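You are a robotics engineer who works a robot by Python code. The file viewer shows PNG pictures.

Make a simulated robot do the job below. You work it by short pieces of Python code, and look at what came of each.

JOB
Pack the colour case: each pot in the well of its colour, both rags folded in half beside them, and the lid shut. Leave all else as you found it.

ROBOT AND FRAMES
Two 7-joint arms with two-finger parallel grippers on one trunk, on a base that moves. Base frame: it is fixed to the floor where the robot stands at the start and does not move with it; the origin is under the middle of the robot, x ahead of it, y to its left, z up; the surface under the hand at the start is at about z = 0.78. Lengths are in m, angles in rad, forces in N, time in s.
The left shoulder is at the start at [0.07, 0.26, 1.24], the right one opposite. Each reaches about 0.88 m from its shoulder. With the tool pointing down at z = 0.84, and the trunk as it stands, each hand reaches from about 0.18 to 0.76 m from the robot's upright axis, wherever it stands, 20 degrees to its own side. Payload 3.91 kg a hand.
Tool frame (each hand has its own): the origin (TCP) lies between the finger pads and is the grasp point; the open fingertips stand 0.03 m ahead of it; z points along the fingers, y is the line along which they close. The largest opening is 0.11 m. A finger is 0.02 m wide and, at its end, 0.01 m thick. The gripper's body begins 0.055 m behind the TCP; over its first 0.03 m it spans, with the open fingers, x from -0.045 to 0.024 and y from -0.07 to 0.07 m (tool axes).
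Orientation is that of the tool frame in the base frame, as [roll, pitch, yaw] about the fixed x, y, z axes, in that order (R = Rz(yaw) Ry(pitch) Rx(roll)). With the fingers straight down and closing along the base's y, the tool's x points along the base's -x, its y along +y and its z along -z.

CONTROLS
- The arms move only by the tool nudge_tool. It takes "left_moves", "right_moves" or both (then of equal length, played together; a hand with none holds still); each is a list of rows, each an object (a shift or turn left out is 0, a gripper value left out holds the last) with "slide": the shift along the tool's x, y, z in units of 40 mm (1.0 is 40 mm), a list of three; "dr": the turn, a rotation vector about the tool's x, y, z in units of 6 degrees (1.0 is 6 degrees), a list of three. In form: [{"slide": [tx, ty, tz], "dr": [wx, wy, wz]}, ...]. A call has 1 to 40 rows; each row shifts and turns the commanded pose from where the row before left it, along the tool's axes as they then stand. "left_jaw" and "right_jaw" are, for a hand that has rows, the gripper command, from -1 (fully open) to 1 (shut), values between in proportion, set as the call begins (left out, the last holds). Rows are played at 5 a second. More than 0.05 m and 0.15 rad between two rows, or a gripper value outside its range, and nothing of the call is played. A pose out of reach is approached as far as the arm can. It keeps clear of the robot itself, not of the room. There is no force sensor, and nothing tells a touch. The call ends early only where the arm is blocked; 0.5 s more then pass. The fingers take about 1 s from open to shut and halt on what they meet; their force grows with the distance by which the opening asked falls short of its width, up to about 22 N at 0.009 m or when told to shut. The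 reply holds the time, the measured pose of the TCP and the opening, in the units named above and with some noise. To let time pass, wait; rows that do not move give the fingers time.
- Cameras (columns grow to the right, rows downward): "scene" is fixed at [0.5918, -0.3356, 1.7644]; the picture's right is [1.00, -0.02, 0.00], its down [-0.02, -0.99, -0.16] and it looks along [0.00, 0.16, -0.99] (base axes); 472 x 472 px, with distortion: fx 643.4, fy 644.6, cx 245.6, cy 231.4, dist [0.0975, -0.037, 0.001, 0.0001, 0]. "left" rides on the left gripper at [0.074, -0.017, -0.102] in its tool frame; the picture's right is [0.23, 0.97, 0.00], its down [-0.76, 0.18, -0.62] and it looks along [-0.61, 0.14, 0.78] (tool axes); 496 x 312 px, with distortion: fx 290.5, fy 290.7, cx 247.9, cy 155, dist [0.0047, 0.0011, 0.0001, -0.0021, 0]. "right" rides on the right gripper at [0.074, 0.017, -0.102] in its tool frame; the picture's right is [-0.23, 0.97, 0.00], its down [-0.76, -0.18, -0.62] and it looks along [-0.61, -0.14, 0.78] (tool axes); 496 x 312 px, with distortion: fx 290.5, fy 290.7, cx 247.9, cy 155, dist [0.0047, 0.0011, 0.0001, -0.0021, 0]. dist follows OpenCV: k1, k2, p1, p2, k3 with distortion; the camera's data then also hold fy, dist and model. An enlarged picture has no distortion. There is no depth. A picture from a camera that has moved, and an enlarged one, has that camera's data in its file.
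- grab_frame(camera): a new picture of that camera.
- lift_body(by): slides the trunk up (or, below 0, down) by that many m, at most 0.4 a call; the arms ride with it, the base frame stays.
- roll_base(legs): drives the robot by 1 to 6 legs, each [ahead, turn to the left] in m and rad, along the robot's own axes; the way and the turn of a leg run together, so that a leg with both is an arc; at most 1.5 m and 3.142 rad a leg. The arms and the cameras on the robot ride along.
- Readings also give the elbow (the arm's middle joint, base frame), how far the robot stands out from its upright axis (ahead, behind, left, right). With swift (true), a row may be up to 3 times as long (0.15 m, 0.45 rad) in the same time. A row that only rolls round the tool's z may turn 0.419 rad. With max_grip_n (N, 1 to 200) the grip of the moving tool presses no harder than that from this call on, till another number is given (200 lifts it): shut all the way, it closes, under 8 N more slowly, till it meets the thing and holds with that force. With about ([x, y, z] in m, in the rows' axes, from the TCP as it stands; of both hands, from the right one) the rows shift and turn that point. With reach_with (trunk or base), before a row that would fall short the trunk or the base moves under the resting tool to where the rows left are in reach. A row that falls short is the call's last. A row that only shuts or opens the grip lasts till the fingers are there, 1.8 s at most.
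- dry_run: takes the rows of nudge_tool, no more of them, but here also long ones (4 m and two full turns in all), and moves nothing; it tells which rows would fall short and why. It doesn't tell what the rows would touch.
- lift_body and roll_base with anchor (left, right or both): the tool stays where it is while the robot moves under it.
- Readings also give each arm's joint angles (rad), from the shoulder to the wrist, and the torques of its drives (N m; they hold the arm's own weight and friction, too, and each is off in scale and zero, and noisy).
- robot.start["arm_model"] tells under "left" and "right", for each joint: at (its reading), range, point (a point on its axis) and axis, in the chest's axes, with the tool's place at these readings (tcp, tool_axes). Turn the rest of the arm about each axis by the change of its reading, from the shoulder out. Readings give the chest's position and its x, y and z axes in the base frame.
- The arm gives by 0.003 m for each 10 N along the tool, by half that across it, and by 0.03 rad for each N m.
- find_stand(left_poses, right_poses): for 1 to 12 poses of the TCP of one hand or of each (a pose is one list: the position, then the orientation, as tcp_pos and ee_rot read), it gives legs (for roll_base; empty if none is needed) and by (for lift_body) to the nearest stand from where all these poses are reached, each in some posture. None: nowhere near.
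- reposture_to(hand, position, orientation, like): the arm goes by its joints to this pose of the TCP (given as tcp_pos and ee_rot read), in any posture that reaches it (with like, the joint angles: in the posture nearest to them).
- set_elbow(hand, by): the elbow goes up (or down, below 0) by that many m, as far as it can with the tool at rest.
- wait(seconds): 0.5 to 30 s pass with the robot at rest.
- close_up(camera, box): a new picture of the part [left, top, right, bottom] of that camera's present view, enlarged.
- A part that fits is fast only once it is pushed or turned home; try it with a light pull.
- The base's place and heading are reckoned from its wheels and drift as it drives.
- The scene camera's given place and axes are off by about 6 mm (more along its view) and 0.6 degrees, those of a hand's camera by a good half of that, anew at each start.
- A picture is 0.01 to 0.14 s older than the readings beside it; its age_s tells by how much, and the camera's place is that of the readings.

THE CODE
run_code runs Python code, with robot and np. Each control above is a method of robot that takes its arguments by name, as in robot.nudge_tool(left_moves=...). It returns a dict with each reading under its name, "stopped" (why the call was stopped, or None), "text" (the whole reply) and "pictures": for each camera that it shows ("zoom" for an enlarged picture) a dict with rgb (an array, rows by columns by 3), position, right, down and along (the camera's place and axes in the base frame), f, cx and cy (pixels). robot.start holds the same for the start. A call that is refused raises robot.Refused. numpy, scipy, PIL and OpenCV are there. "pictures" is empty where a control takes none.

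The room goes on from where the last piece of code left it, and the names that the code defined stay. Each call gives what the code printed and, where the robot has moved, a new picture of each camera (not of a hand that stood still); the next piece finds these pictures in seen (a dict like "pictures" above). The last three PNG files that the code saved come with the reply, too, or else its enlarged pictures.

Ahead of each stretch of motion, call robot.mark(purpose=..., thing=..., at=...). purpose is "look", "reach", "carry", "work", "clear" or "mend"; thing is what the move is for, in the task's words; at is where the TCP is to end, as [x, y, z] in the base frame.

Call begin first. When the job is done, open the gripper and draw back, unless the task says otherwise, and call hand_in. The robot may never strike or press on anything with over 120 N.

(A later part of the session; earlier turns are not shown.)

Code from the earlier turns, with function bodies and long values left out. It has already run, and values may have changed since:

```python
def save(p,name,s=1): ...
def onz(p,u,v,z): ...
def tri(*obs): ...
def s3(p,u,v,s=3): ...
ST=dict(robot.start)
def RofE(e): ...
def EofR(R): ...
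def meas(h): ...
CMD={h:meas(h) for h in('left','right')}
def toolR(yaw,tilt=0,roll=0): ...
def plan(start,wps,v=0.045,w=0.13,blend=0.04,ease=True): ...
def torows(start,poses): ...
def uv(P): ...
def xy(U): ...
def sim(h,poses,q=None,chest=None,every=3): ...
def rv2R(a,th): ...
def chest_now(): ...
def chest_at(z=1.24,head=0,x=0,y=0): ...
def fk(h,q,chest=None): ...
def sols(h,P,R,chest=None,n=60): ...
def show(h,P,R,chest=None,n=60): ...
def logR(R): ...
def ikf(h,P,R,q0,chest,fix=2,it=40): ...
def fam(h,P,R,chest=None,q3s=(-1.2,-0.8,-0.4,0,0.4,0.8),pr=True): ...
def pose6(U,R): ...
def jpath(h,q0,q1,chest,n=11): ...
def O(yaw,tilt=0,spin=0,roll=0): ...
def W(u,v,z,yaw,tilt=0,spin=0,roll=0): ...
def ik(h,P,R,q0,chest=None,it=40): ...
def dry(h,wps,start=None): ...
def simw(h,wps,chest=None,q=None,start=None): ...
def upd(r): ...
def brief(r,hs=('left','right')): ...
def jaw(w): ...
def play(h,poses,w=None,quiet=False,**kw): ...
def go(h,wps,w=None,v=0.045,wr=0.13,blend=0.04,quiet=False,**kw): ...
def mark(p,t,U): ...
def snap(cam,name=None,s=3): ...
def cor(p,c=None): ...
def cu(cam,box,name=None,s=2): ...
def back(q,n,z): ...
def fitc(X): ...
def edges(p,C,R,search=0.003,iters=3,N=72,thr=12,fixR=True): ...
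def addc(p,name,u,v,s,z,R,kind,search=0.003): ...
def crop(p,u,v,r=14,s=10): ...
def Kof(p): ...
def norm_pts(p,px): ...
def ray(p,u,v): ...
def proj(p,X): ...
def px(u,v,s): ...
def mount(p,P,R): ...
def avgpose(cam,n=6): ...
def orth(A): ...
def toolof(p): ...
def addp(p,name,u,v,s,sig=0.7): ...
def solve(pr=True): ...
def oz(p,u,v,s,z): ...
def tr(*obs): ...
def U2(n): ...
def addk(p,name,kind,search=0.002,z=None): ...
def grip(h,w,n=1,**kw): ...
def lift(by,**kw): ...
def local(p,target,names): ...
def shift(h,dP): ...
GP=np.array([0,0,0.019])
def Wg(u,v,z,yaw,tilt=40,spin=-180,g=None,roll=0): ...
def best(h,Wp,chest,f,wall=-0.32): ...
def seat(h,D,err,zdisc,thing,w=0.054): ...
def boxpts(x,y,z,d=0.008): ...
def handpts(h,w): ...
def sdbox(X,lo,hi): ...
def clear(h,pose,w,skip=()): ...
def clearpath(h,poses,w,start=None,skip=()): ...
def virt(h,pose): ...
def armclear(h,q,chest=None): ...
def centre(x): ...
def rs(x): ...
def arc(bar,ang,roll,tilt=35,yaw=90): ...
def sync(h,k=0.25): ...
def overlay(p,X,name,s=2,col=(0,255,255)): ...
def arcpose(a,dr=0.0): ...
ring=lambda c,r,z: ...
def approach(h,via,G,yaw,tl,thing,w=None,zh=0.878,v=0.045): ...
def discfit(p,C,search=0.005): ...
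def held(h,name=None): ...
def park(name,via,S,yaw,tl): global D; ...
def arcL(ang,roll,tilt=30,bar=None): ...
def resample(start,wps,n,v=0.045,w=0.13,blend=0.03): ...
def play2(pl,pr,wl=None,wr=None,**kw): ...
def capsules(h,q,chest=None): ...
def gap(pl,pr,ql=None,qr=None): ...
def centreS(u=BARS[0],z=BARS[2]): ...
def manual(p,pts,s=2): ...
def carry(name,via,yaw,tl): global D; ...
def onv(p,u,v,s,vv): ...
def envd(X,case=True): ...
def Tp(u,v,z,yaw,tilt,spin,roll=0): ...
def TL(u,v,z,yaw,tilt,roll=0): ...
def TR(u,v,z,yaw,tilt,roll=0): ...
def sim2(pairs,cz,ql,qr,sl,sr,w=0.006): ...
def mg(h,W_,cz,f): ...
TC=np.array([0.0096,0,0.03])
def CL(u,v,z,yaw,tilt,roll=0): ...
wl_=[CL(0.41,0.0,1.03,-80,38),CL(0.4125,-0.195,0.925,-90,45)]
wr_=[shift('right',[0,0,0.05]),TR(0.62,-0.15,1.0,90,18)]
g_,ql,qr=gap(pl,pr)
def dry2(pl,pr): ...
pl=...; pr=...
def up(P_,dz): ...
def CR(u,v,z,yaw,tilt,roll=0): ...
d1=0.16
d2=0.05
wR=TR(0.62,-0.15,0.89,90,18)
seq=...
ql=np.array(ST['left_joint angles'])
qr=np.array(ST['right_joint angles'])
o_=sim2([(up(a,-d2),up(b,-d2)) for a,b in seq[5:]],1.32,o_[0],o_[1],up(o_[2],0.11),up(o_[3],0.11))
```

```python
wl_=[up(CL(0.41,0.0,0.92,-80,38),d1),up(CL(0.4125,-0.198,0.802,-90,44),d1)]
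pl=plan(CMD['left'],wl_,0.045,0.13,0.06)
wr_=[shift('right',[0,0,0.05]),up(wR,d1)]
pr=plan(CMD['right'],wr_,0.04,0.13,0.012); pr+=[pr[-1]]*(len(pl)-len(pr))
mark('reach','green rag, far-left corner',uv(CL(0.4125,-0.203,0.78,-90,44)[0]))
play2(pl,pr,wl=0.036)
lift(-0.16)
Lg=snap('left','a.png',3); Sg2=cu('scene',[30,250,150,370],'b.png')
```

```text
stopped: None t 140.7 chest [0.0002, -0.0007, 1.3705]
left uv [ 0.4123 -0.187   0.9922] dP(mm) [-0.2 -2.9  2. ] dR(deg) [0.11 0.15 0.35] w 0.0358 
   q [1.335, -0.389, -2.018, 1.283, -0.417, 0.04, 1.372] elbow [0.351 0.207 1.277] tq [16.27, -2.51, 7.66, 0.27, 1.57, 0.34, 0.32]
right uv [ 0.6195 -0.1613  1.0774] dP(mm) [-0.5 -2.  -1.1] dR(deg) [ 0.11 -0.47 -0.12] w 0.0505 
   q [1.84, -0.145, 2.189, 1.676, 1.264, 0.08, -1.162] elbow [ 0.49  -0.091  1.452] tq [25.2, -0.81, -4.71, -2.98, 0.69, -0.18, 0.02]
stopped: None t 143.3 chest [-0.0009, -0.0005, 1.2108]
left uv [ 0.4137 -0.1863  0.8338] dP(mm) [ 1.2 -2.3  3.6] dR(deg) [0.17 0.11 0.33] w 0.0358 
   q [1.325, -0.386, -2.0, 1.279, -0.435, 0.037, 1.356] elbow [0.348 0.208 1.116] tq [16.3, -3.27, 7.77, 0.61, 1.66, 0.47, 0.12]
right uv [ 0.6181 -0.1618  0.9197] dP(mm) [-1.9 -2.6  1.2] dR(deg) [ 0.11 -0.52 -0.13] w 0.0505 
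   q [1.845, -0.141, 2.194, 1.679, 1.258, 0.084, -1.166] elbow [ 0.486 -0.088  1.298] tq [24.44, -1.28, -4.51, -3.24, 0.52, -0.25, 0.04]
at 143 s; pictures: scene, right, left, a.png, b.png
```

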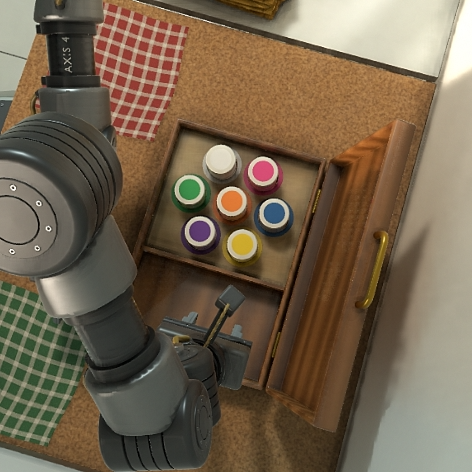

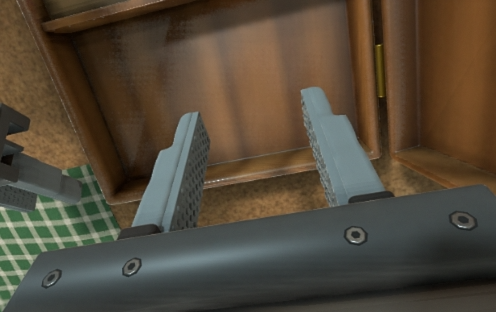

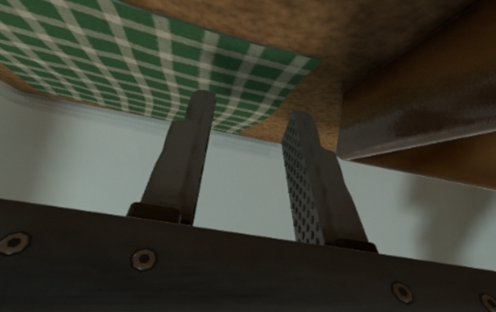

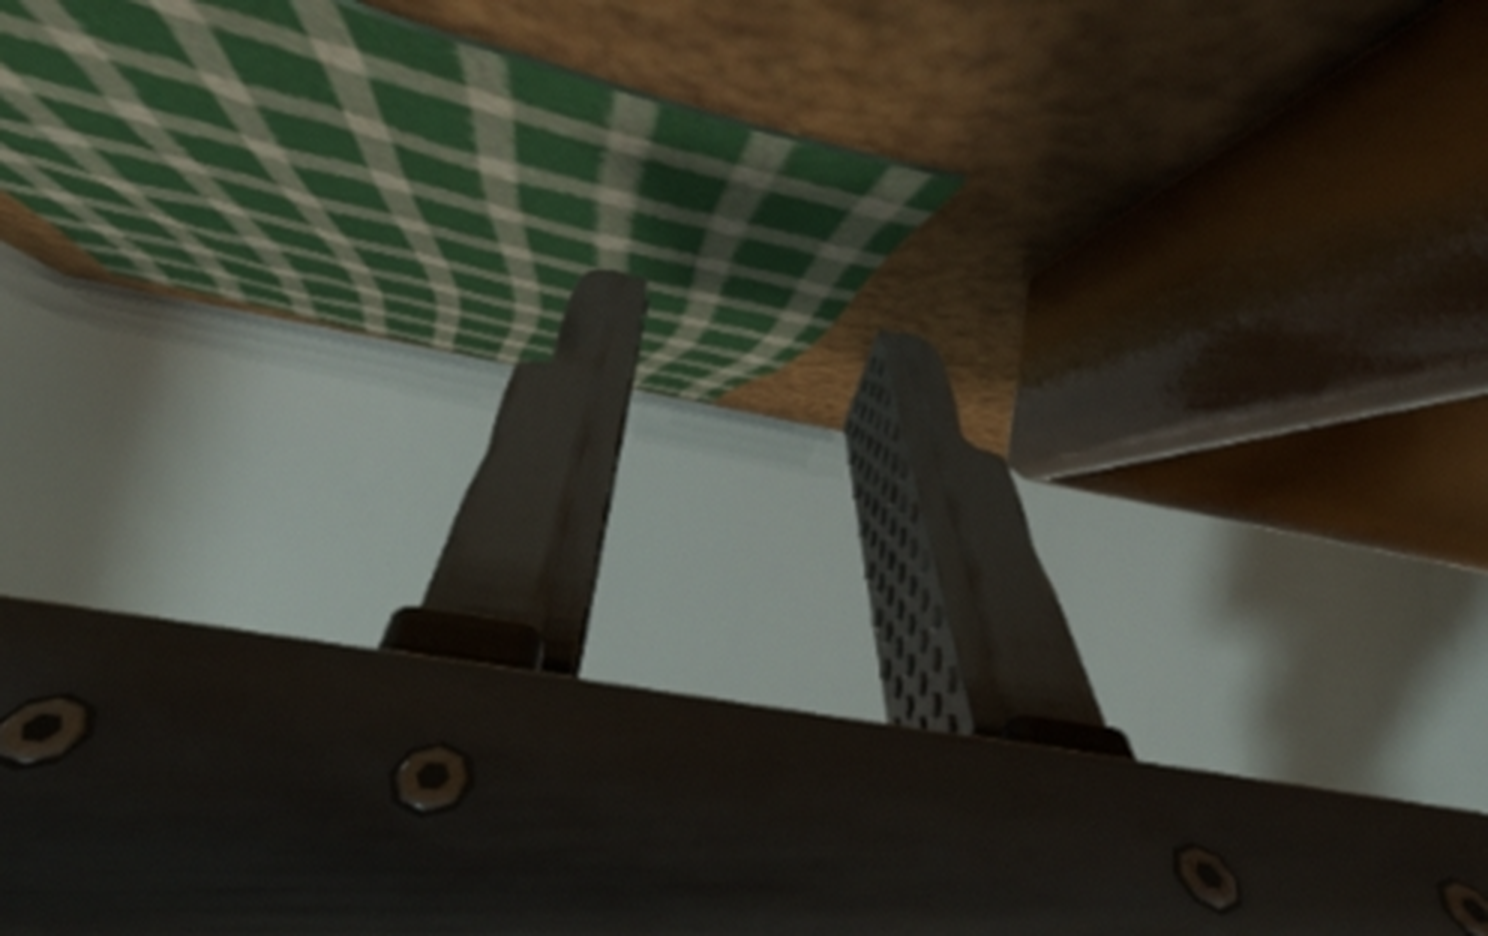

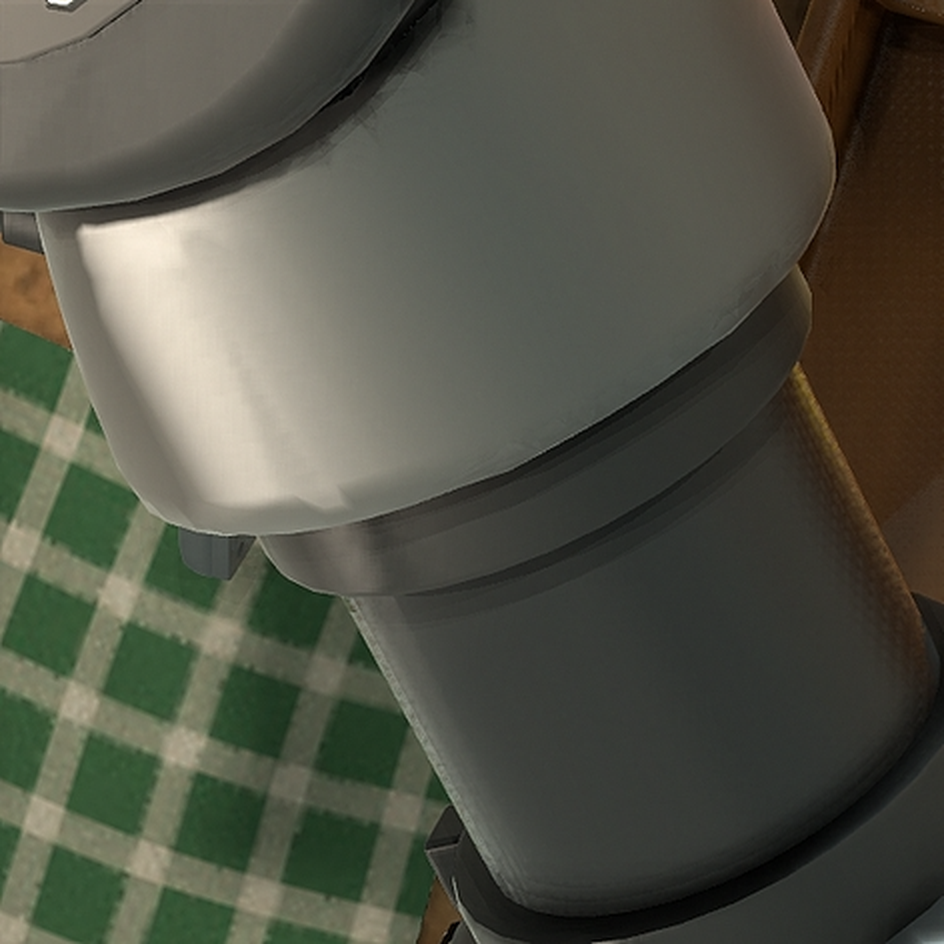

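```python
import inspect
ps=snap('scene','s.png',2); pl_=snap('left','l.png',2); pr_=snap('right','r.png',2)
print(TC, GP)
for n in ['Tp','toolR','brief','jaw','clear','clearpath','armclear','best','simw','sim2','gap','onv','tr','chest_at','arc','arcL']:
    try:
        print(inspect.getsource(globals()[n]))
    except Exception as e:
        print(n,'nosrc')
print(ST)
```

```text
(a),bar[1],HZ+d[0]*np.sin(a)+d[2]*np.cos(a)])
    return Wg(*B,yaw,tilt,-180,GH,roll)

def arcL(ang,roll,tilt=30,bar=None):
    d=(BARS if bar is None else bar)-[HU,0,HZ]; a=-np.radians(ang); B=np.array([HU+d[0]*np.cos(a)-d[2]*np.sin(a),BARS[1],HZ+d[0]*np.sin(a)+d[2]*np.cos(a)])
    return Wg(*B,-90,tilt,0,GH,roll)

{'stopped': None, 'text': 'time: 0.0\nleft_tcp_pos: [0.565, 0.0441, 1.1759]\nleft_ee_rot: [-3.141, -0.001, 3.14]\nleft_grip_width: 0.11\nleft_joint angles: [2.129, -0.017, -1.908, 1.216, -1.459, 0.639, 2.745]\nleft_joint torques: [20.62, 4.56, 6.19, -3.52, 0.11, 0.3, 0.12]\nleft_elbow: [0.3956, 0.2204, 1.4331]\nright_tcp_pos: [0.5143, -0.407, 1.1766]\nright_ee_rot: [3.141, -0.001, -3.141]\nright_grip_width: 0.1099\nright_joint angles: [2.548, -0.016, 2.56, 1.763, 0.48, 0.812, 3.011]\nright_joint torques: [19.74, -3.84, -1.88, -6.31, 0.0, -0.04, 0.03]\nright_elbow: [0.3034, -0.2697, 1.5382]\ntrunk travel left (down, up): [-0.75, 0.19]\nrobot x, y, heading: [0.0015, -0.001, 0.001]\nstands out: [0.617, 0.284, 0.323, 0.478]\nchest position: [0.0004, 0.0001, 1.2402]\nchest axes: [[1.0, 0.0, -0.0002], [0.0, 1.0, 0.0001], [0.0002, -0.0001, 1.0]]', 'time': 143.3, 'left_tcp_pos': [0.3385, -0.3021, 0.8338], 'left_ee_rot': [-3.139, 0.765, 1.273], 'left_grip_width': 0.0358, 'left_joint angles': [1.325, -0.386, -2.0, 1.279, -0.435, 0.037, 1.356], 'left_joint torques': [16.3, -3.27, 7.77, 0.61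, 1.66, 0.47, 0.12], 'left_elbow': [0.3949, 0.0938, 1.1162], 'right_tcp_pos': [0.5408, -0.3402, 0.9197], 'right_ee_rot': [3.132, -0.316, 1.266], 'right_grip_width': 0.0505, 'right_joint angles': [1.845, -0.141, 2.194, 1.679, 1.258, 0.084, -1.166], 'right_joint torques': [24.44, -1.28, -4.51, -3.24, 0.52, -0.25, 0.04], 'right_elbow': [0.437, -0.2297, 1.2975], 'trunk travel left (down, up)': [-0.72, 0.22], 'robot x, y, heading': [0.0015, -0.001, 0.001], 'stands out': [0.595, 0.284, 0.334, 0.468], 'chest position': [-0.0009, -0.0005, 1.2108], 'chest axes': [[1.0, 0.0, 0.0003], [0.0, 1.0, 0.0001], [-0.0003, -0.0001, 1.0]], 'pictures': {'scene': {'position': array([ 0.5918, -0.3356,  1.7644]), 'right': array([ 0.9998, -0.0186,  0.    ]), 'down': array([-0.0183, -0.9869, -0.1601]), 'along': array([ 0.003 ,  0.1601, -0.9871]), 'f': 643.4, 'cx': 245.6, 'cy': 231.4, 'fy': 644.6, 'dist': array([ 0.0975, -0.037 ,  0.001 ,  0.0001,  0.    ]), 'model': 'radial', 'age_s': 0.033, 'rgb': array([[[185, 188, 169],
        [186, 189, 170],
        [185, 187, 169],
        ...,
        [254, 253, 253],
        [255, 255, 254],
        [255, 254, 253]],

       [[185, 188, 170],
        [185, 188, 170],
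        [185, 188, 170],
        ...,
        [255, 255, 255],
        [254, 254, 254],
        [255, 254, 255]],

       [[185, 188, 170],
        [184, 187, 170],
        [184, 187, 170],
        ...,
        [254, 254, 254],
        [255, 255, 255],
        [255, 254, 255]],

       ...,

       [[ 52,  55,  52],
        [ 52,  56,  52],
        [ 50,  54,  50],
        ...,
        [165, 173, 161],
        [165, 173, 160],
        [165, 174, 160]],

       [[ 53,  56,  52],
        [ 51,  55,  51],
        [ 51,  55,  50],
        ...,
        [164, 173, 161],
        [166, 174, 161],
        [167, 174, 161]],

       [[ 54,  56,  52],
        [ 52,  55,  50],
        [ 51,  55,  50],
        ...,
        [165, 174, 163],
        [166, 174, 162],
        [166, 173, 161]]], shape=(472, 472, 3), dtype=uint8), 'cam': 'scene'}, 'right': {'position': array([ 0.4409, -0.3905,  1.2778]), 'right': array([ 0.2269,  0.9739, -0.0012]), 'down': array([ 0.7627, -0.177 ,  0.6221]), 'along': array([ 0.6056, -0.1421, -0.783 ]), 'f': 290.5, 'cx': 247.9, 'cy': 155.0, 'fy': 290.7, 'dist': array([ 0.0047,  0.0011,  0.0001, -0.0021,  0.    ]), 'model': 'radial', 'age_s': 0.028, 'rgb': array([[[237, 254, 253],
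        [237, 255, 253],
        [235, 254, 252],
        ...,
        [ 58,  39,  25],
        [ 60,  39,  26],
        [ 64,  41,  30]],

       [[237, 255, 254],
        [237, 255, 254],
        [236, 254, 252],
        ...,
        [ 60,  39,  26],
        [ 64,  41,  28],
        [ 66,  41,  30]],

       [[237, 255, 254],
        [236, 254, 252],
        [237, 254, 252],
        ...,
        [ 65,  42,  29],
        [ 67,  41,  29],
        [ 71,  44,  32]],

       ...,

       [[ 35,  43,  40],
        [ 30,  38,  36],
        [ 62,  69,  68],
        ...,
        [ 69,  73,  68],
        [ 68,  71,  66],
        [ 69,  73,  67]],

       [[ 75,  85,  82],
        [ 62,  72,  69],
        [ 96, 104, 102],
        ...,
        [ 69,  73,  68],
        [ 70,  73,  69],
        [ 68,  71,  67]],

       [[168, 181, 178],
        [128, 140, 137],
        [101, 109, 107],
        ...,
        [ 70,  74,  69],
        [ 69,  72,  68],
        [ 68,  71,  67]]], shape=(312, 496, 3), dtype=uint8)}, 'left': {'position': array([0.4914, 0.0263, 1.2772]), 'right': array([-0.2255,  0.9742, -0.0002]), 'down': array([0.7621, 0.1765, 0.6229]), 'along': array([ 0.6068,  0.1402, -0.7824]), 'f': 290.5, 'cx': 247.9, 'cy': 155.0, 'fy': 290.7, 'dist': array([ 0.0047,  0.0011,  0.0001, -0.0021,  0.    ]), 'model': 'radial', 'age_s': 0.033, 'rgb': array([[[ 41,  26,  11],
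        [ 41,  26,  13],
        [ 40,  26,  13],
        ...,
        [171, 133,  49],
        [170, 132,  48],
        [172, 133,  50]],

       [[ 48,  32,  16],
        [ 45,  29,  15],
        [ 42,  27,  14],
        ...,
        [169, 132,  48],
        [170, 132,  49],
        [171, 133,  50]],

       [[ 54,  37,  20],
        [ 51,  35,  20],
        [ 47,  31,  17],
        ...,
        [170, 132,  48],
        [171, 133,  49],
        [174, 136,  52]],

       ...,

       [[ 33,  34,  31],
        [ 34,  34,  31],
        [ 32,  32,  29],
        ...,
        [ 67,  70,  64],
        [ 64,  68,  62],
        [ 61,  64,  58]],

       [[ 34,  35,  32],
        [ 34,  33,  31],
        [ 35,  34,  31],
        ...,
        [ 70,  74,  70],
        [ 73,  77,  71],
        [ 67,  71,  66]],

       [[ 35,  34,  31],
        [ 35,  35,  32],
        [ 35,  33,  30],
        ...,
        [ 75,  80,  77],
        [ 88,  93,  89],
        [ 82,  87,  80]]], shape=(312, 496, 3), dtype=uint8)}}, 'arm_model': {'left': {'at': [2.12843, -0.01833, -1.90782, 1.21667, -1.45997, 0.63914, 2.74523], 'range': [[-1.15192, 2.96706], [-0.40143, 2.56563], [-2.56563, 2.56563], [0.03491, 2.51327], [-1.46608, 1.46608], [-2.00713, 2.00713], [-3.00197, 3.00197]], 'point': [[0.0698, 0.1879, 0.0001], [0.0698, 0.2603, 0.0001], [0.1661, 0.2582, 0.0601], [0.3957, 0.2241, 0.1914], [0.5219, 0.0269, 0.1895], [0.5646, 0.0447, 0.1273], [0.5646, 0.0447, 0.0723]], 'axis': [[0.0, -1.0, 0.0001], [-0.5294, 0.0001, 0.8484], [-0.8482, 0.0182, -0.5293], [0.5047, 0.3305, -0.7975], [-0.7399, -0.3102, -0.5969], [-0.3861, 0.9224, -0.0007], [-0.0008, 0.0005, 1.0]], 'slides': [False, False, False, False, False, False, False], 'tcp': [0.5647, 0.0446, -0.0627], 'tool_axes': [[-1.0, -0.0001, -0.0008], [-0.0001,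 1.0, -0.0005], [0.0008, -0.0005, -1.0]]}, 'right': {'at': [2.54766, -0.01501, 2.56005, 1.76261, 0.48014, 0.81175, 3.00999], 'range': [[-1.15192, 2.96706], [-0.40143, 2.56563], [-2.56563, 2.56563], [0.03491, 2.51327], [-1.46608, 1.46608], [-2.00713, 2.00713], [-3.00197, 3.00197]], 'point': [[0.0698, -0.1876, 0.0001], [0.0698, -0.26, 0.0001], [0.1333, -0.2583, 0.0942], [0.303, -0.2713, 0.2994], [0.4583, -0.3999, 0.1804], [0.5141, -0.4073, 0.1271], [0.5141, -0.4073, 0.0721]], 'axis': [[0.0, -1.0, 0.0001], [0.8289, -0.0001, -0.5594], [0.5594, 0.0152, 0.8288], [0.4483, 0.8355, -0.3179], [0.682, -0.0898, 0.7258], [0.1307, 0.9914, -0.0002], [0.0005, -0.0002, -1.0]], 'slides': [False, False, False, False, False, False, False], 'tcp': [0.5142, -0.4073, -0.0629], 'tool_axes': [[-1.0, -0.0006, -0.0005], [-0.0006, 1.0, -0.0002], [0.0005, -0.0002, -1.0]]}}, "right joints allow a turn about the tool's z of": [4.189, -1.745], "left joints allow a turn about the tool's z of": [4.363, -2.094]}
at 143 s; pictures: s.png, l.png, r.png
```

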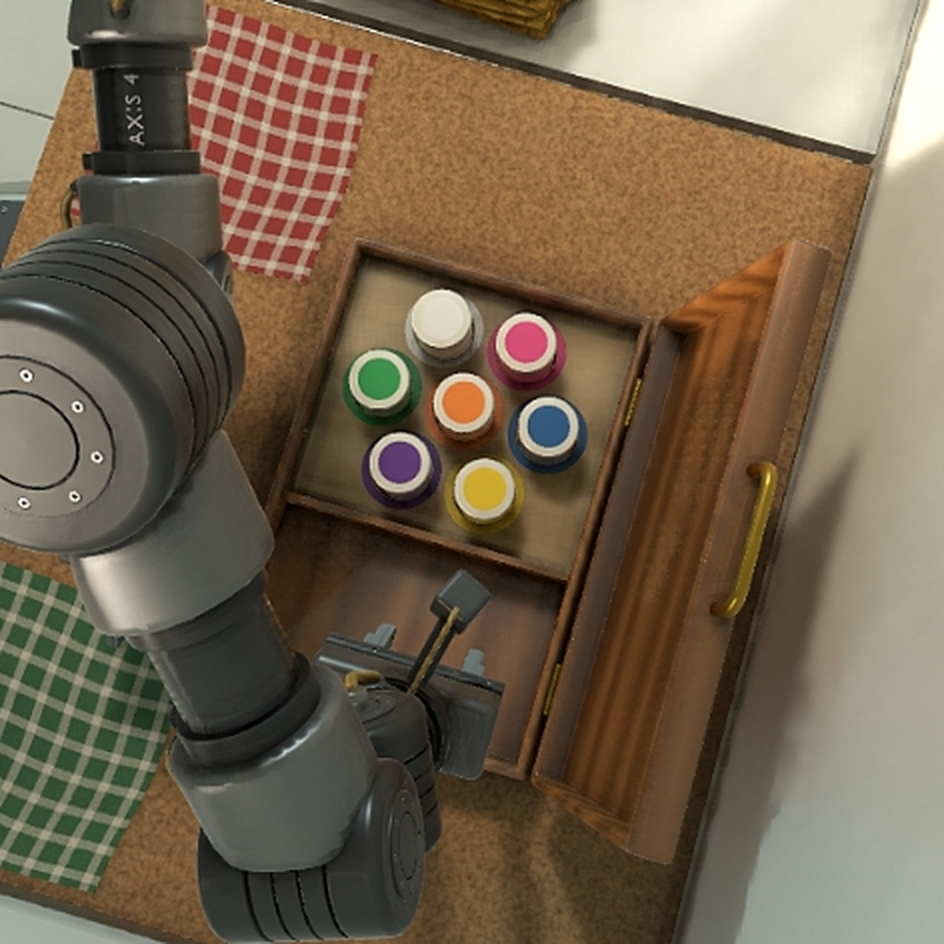

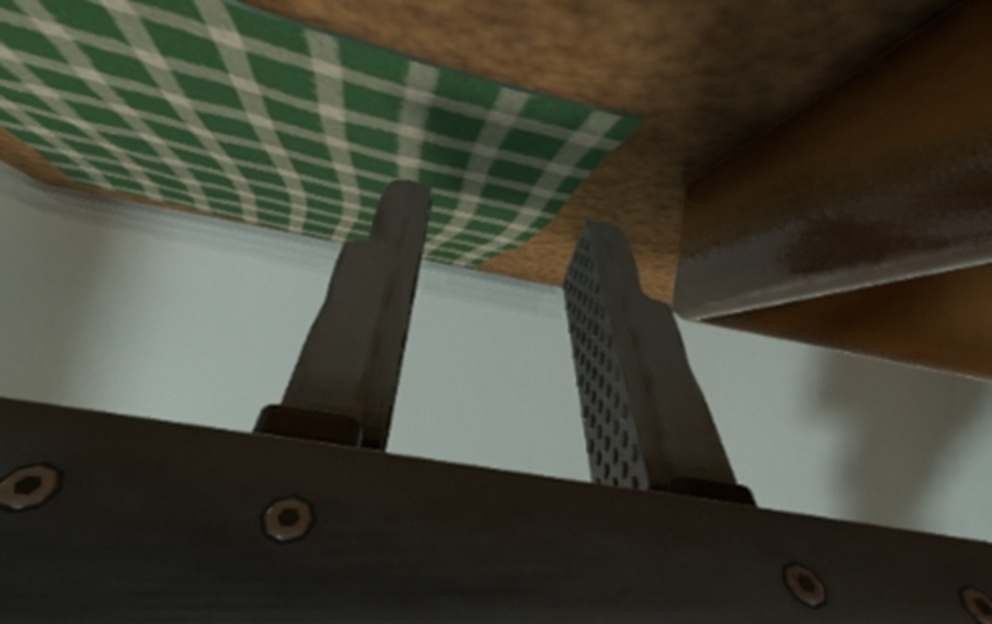

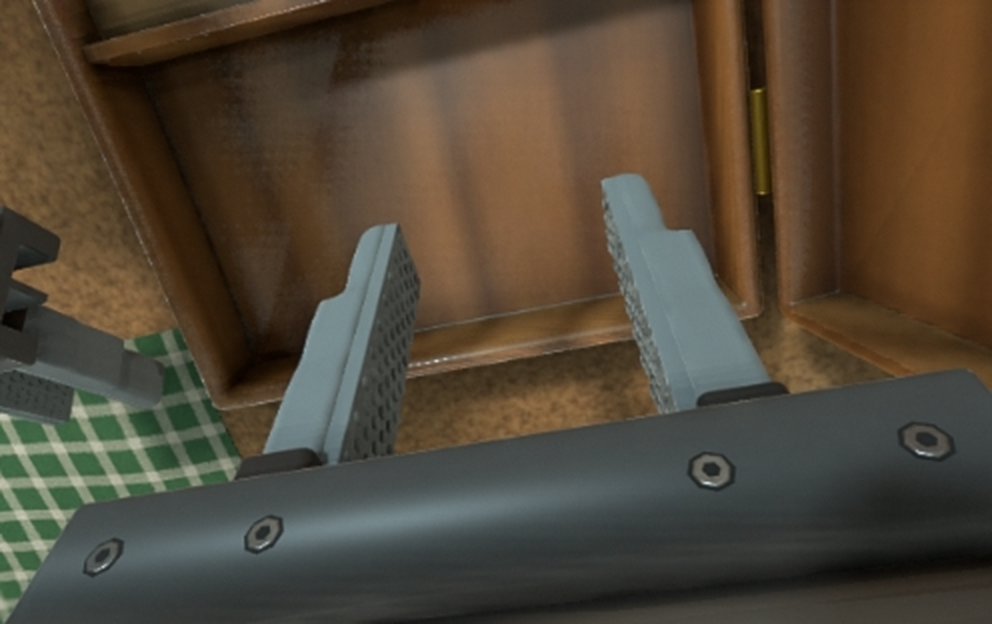

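```python
sync('left')
print(np.round(uv(CMD['left'][0]+CMD['left'][1]@TC),4))
tgt=CL(0.4125,-0.203,0.779,-90,44)
print(dry('left',plan(CMD['left'],[tgt],v=0.012)))
print(clear('left',tgt,0.036))
go('left',[tgt],v=0.012)
print(np.round(uv(meas('left')[0]+meas('left')[1]@TC),4))
pl_=snap('left','l.png',3); pr_=cu('right',[0,100,160,260],'r.png',1)
```

```text
[ 0.4132 -0.2001  0.8042]
every row is in reach
{'lid': (232, 'body'), 'back': (362, 'wrist'), 'right': (183, 'tip'), 'table': (-4, 'tip'), 'case': (7, 'body'), 'pots': (84, 'body'), 'shelf': (196, 'body')}
stopped: None t 144.3 chest [-0.0005, 0.0016, 1.2084]
left uv [ 0.4117 -0.189   0.8088] dP(mm) [-0.8  0.   1.6] dR(deg) [-0.23  0.02 -0.1 ] w 0.0356 
   q [1.25, -0.389, -1.981, 1.215, -0.461, 0.04, 1.269] elbow [0.343 0.201 1.092] tq [13.82, -4.17, 5.64, 1.15, 0.6, 0.54, 0.16]
[ 0.4117 -0.2031  0.7806]
at 144 s; pictures: scene, left, l.png, r.png
```

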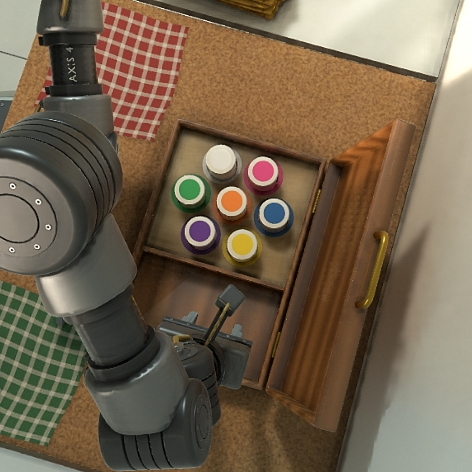

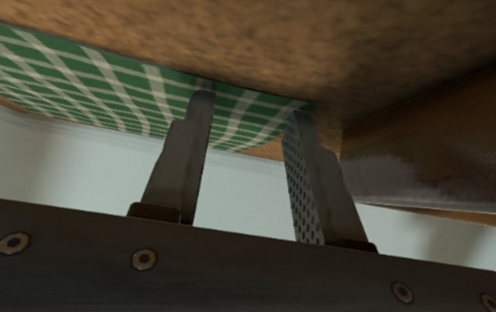

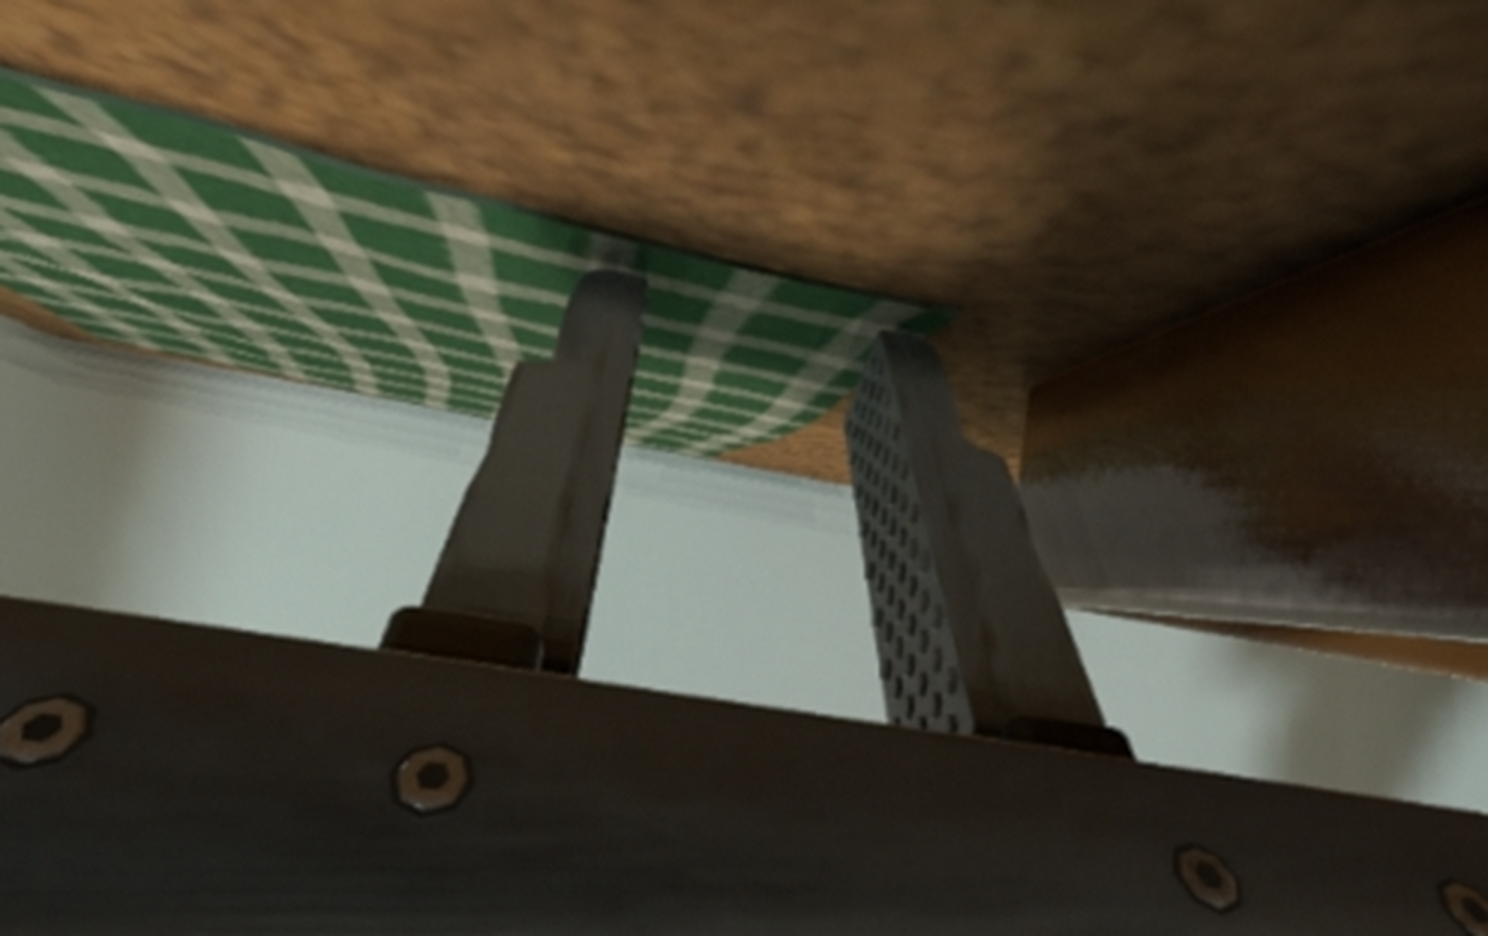

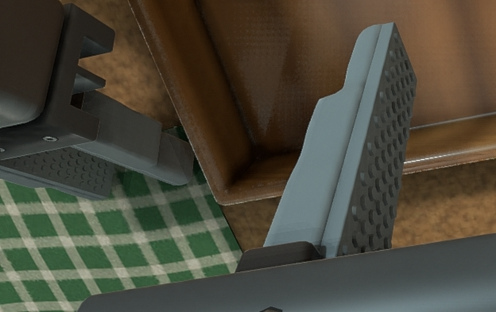

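```python
p1=cu('left',[170,60,340,150],'l.png',2)
```

```text
at 144 s; pictures: l.png
```

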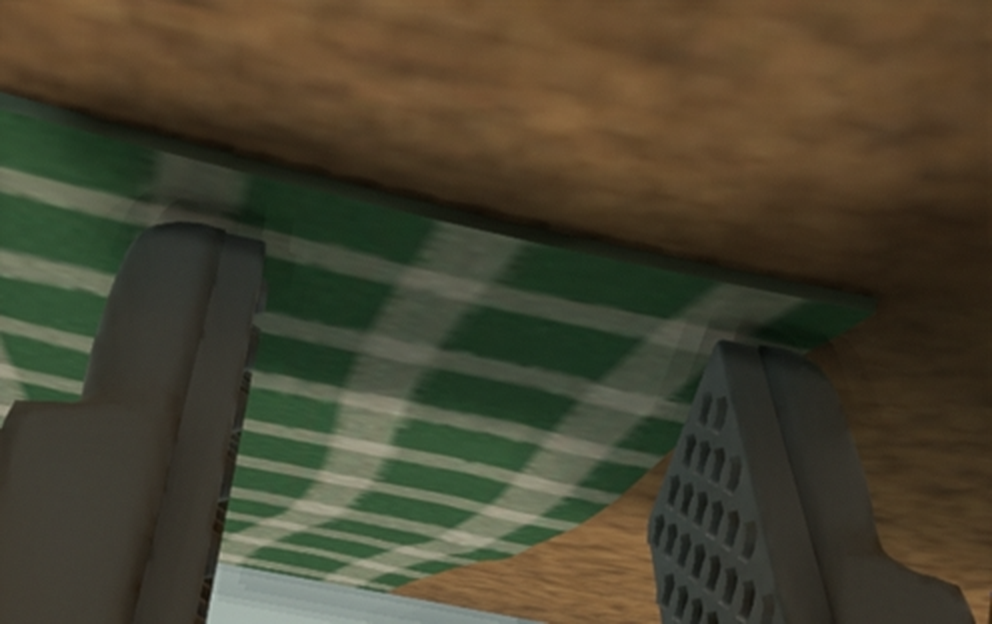

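```python
grip('left',0)
p1=cu('left',[150,40,360,170],'l.png',2); pr_=cu('right',[0,100,160,260],'r.png',2)
```

```text
stopped: None t 145.7 chest [-0.0003, 0.0011, 1.2083]
left uv [ 0.4132 -0.189   0.8093] dP(mm) [0.7 0.1 2.1] dR(deg) [-0.4  -0.11  0.14] w 0.0064 
   q [1.248, -0.386, -1.979, 1.218, -0.457, 0.031, 1.267] elbow [0.342 0.204 1.089] tq [13.1, -3.86, 4.94, 1.3, -0.03, 0.36, 0.05]
at 146 s; pictures: scene, left, l.png, r.png
```

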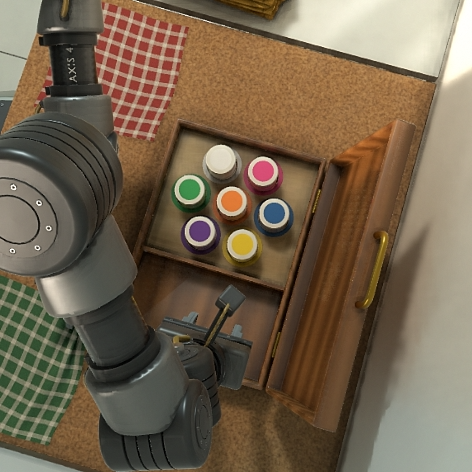

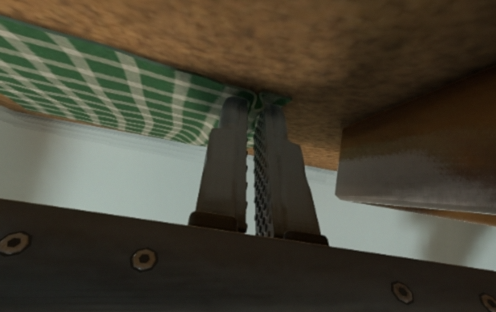

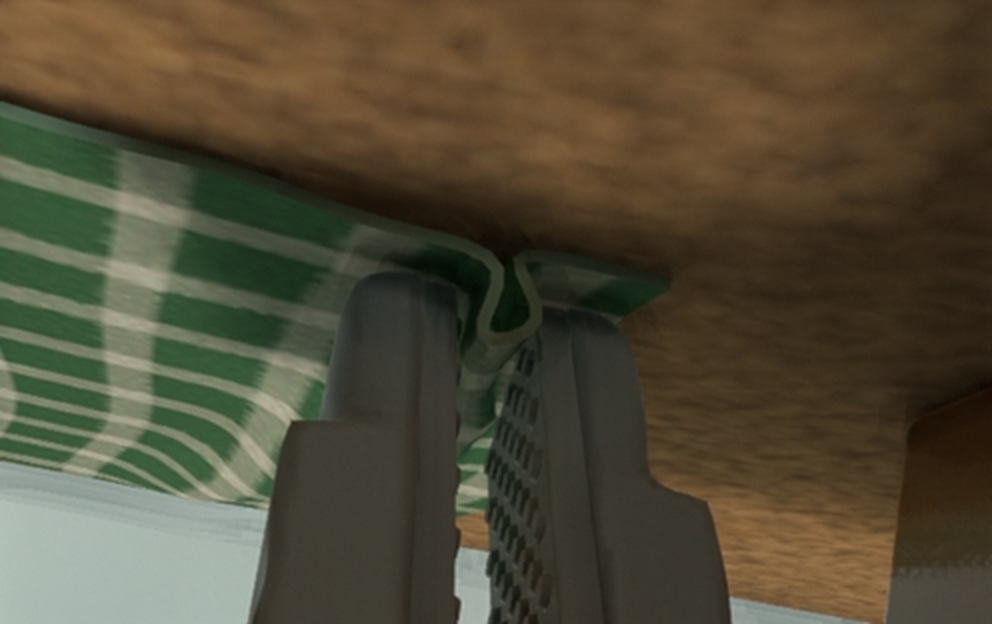

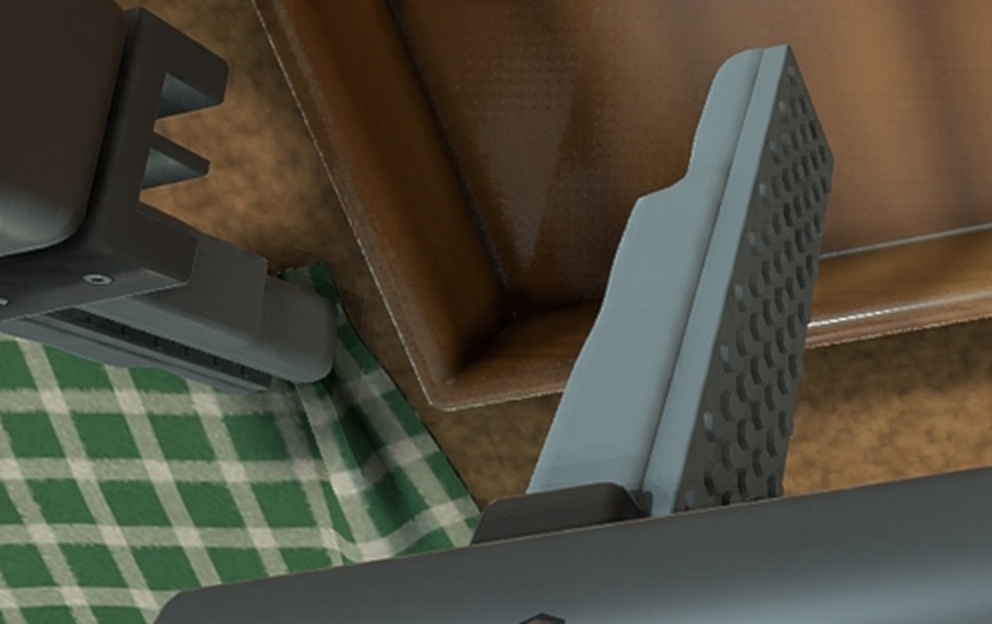

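```python
pl=plan(CMD['left'],[CL(0.4125,-0.20,0.7845,-90,44),CL(0.410,-0.10,0.7845,-90,43)],v=0.016,blend=0.004)
hovR=TR(0.462,-0.268,0.865,98,4)
pr=resample(CMD['right'],[hovR],len(pl))
print(len(pl),len(pr),dry2(pl,pr))
print(clearpath('left',pl,0.006,skip=('table',)))
print(clearpath('right',pr,0.05))
g,ql,qr=gap(pl,pr); print(g,np.round(ql,2),np.round(qr,2),armclear('right',qr))
for P_ in [TR(0.452,-0.277,0.779,103,3),TR(0.42,-0.277,0.779,90,3),TR(0.41,-0.277,0.779,86,3)]:
    q=simw('right',[P_],q=qr,start=hovR); print(armclear('right',q),clear('right',P_,0.036))
```

```text
8 8 every row is in reach
{'lid': (232, 'body', 0), 'back': (363, 'wrist', 0), 'right': (185, 'tip', 0), 'case': (10, 'body', 0), 'pots': (43, 'body', 7), 'shelf': (196, 'body', 0)}
{'lid': (58, 'body', 0), 'back': (160, 'wrist', 0), 'right': (52, 'wrist', 7), 'table': (81, 'tip', 7), 'case': (49, 'tip', 5), 'pots': (107, 'tip', 0), 'shelf': (19, 'body', 7)}
[0.11 0.09 0.08 0.08 0.09 0.1  0.11 0.12] [ 1.32 -0.13 -1.99  1.5  -0.45 -0.01  1.25] [ 1.76 -0.16  2.03  2.28  1.19 -0.11 -1.89] {'lid': (246, 'j6'), 'back': (290, 'elbow'), 'right': (50, 'j5'), 'table': (249, 'j6'), 'case': (217, 'j6'), 'pots': (294, 'j6'), 'shelf': (51, 'j6')}
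[ 0.452 -0.279  0.809] q [ 1.55 -0.14  2.13  2.15  1.15 -0.3  -1.88] err 0.000 elbow [ 0.5  -0.09  1.18] (vmin -0.09) wrist [ 0.45 -0.29  1.  ]
{'lid': (224, 'j5'), 'back': (283, 'elbow'), 'right': (46, 'j5'), 'table': (164, 'j6'), 'case': (137, 'j6'), 'pots': (247, 'j6'), 'shelf': (29, 'j6')} {'lid': (203, 'body'), 'back': (317, 'body'), 'right': (47, 'wrist'), 'table': (-5, 'tip'), 'case': (40, 'finger'), 'pots': (169, 'cam'), 'shelf': (16, 'wrist')}
[ 0.42  -0.279  0.809] q [ 1.53 -0.11  2.16  2.26  1.17 -0.39 -1.78] err 0.000 elbow [ 0.5  -0.1   1.18] (vmin -0.10) wrist [ 0.42 -0.29  1.  ]
{'lid': (224, 'elbow'), 'back': (281, 'elbow'), 'right': (42, 'j5'), 'table': (164, 'j6'), 'case': (143, 'j6'), 'pots': (259, 'j6'), 'shelf': (7, 'j6')} {'lid': (231, 'body'), 'back': (355, 'wrist'), 'right': (46, 'wrist'), 'table': (-5, 'tip'), 'case': (50, 'finger'), 'pots': (178, 'cam'), 'shelf': (-6, 'wrist')}
[ 0.41  -0.279  0.809] q [ 1.52 -0.1   2.17  2.3   1.18 -0.41 -1.76] err 0.000 elbow [ 0.5  -0.1   1.17] (vmin -0.10) wrist [ 0.41 -0.29  1.  ]
{'lid': (222, 'elbow'), 'back': (280, 'elbow'), 'right': (40, 'j5'), 'table': (164, 'j6'), 'case': (146, 'j6'), 'pots': (263, 'j6'), 'shelf': (2, 'j6')} {'lid': (241, 'body'), 'back': (366, 'wrist'), 'right': (47, 'wrist'), 'table': (-5, 'tip'), 'case': (55, 'finger'), 'pots': (181, 'cam'), 'shelf': (-11, 'wrist')}
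at 146 s; pictures: scene
```

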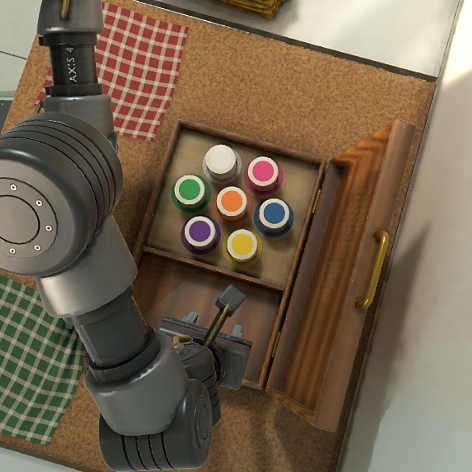

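```python
hovR=TR(0.475,-0.225,0.875,96,5)
pr=resample(CMD['right'],[hovR],len(pl))
print(clearpath('right',pr,0.05)); g,ql,qr=gap(pl,pr); print(g,armclear('right',qr))
assert g.min()>0.04
mark('carry','green rag',[0.41,-0.086,0.813])
play2(pl,pr,wr=0.036)
pl_=snap('left','l.png',2); pr_=snap('right','r.png',2)
```

```text
{'lid': (57, 'body', 0), 'back': (160, 'wrist', 0), 'right': (91, 'wrist', 7), 'table': (91, 'tip', 7), 'case': (52, 'tip', 6), 'pots': (106, 'tip', 0), 'shelf': (59, 'body', 7)}
[0.11 0.09 0.08 0.08 0.08 0.08 0.09 0.1 ] {'lid': (230, 'j6'), 'back': (296, 'j5'), 'right': (89, 'j5'), 'table': (259, 'j6'), 'case': (220, 'j6'), 'pots': (274, 'j6'), 'shelf': (88, 'j6')}
stopped: None t 147.8 chest [-0.0, -0.0007, 1.2097]
left uv [ 0.4103 -0.0864  0.8118] dP(mm) [ 0.3  0.1 -1.2] dR(deg) [ 0.14 -0.15  0.12] w 0.0059 
   q [1.314, -0.131, -1.993, 1.503, -0.44, -0.016, 1.244] elbow [0.352 0.302 1.104] tq [18.39, -1.68, 8.25, 1.0, 1.29, 0.5, 0.08]
right uv [ 0.475  -0.2319  0.9049] dP(mm) [-0.3 -4.3  0. ] dR(deg) [ 0.   -0.15  0.27] w 0.0357 
   q [1.833, -0.248, 2.115, 2.272, 1.127, -0.082, -1.738] elbow [ 0.475 -0.052  1.292] tq [20.19, -1.45, -4.32, -0.88, 0.1, -0.07, 0.04]
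at 148 s; pictures: scene, right, left, l.png, r.png
```

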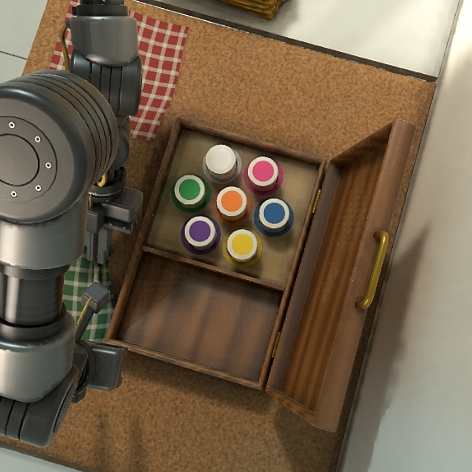

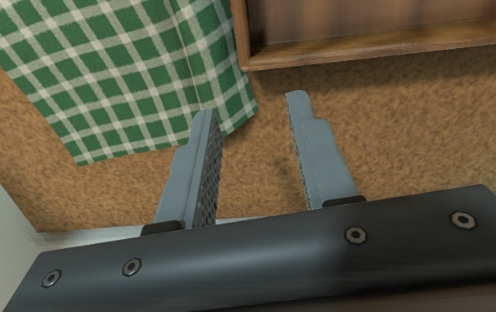

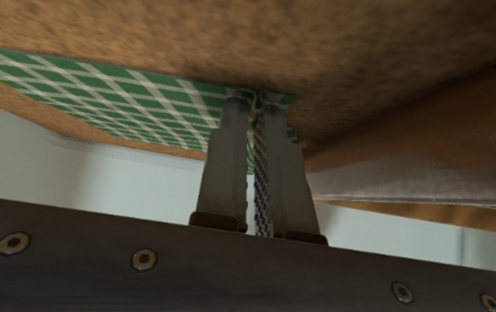

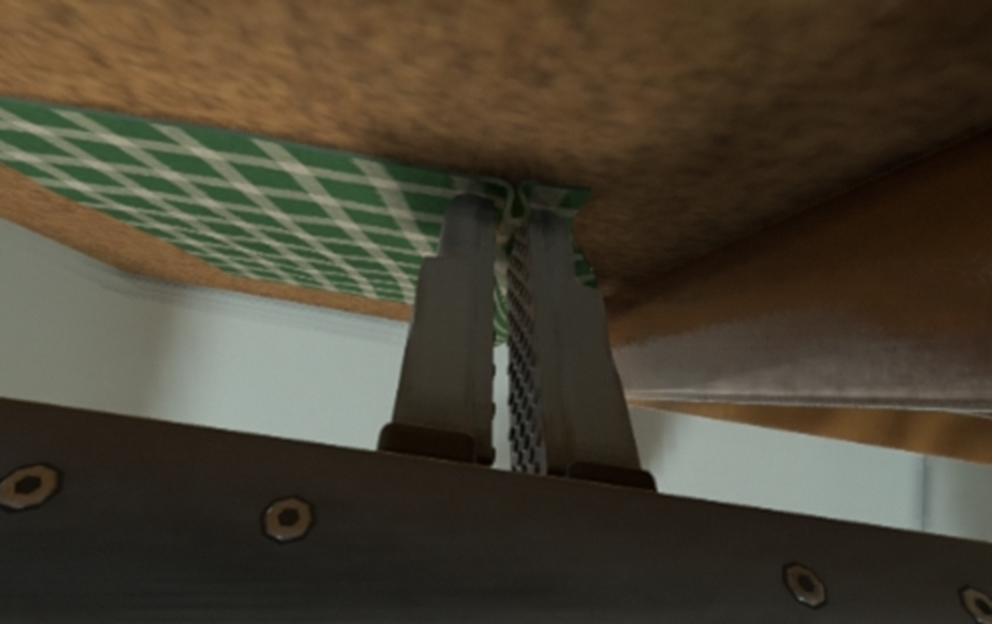

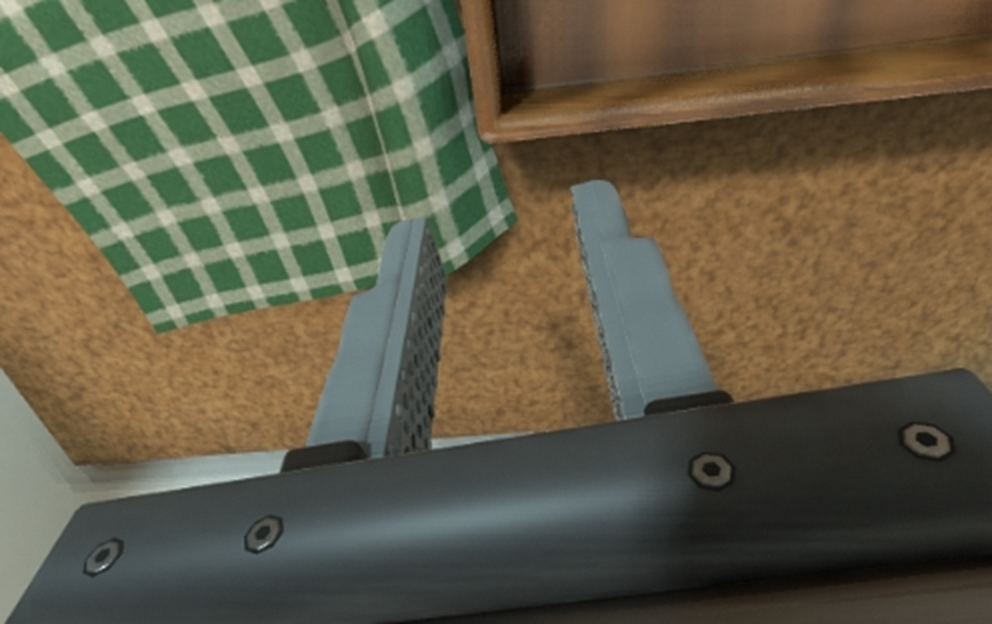

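```python
print('far right',oz(pr_,518,221,2,0.784),'near right',oz(pr_,156,333,2,0.784),'near edge',oz(pr_,0,132,2,0.784),'far edge',oz(pr_,492,146,2,0.784),'case corner',oz(pr_,487,140,2,0.822))
p1=cu('right',[140,0,300,170],'r.png',2)
p2=cu('scene',[50,200,170,380],'s.png',2)
```

```text
far right [ 0.4741 -0.2669  0.784 ] near right [ 0.2916 -0.3065  0.784 ] near edge [ 0.274  -0.2053  0.784 ] far edge [ 0.467  -0.2331  0.784 ] case corner [ 0.4678 -0.2187  0.822 ]
at 148 s; pictures: r.png, s.png
```

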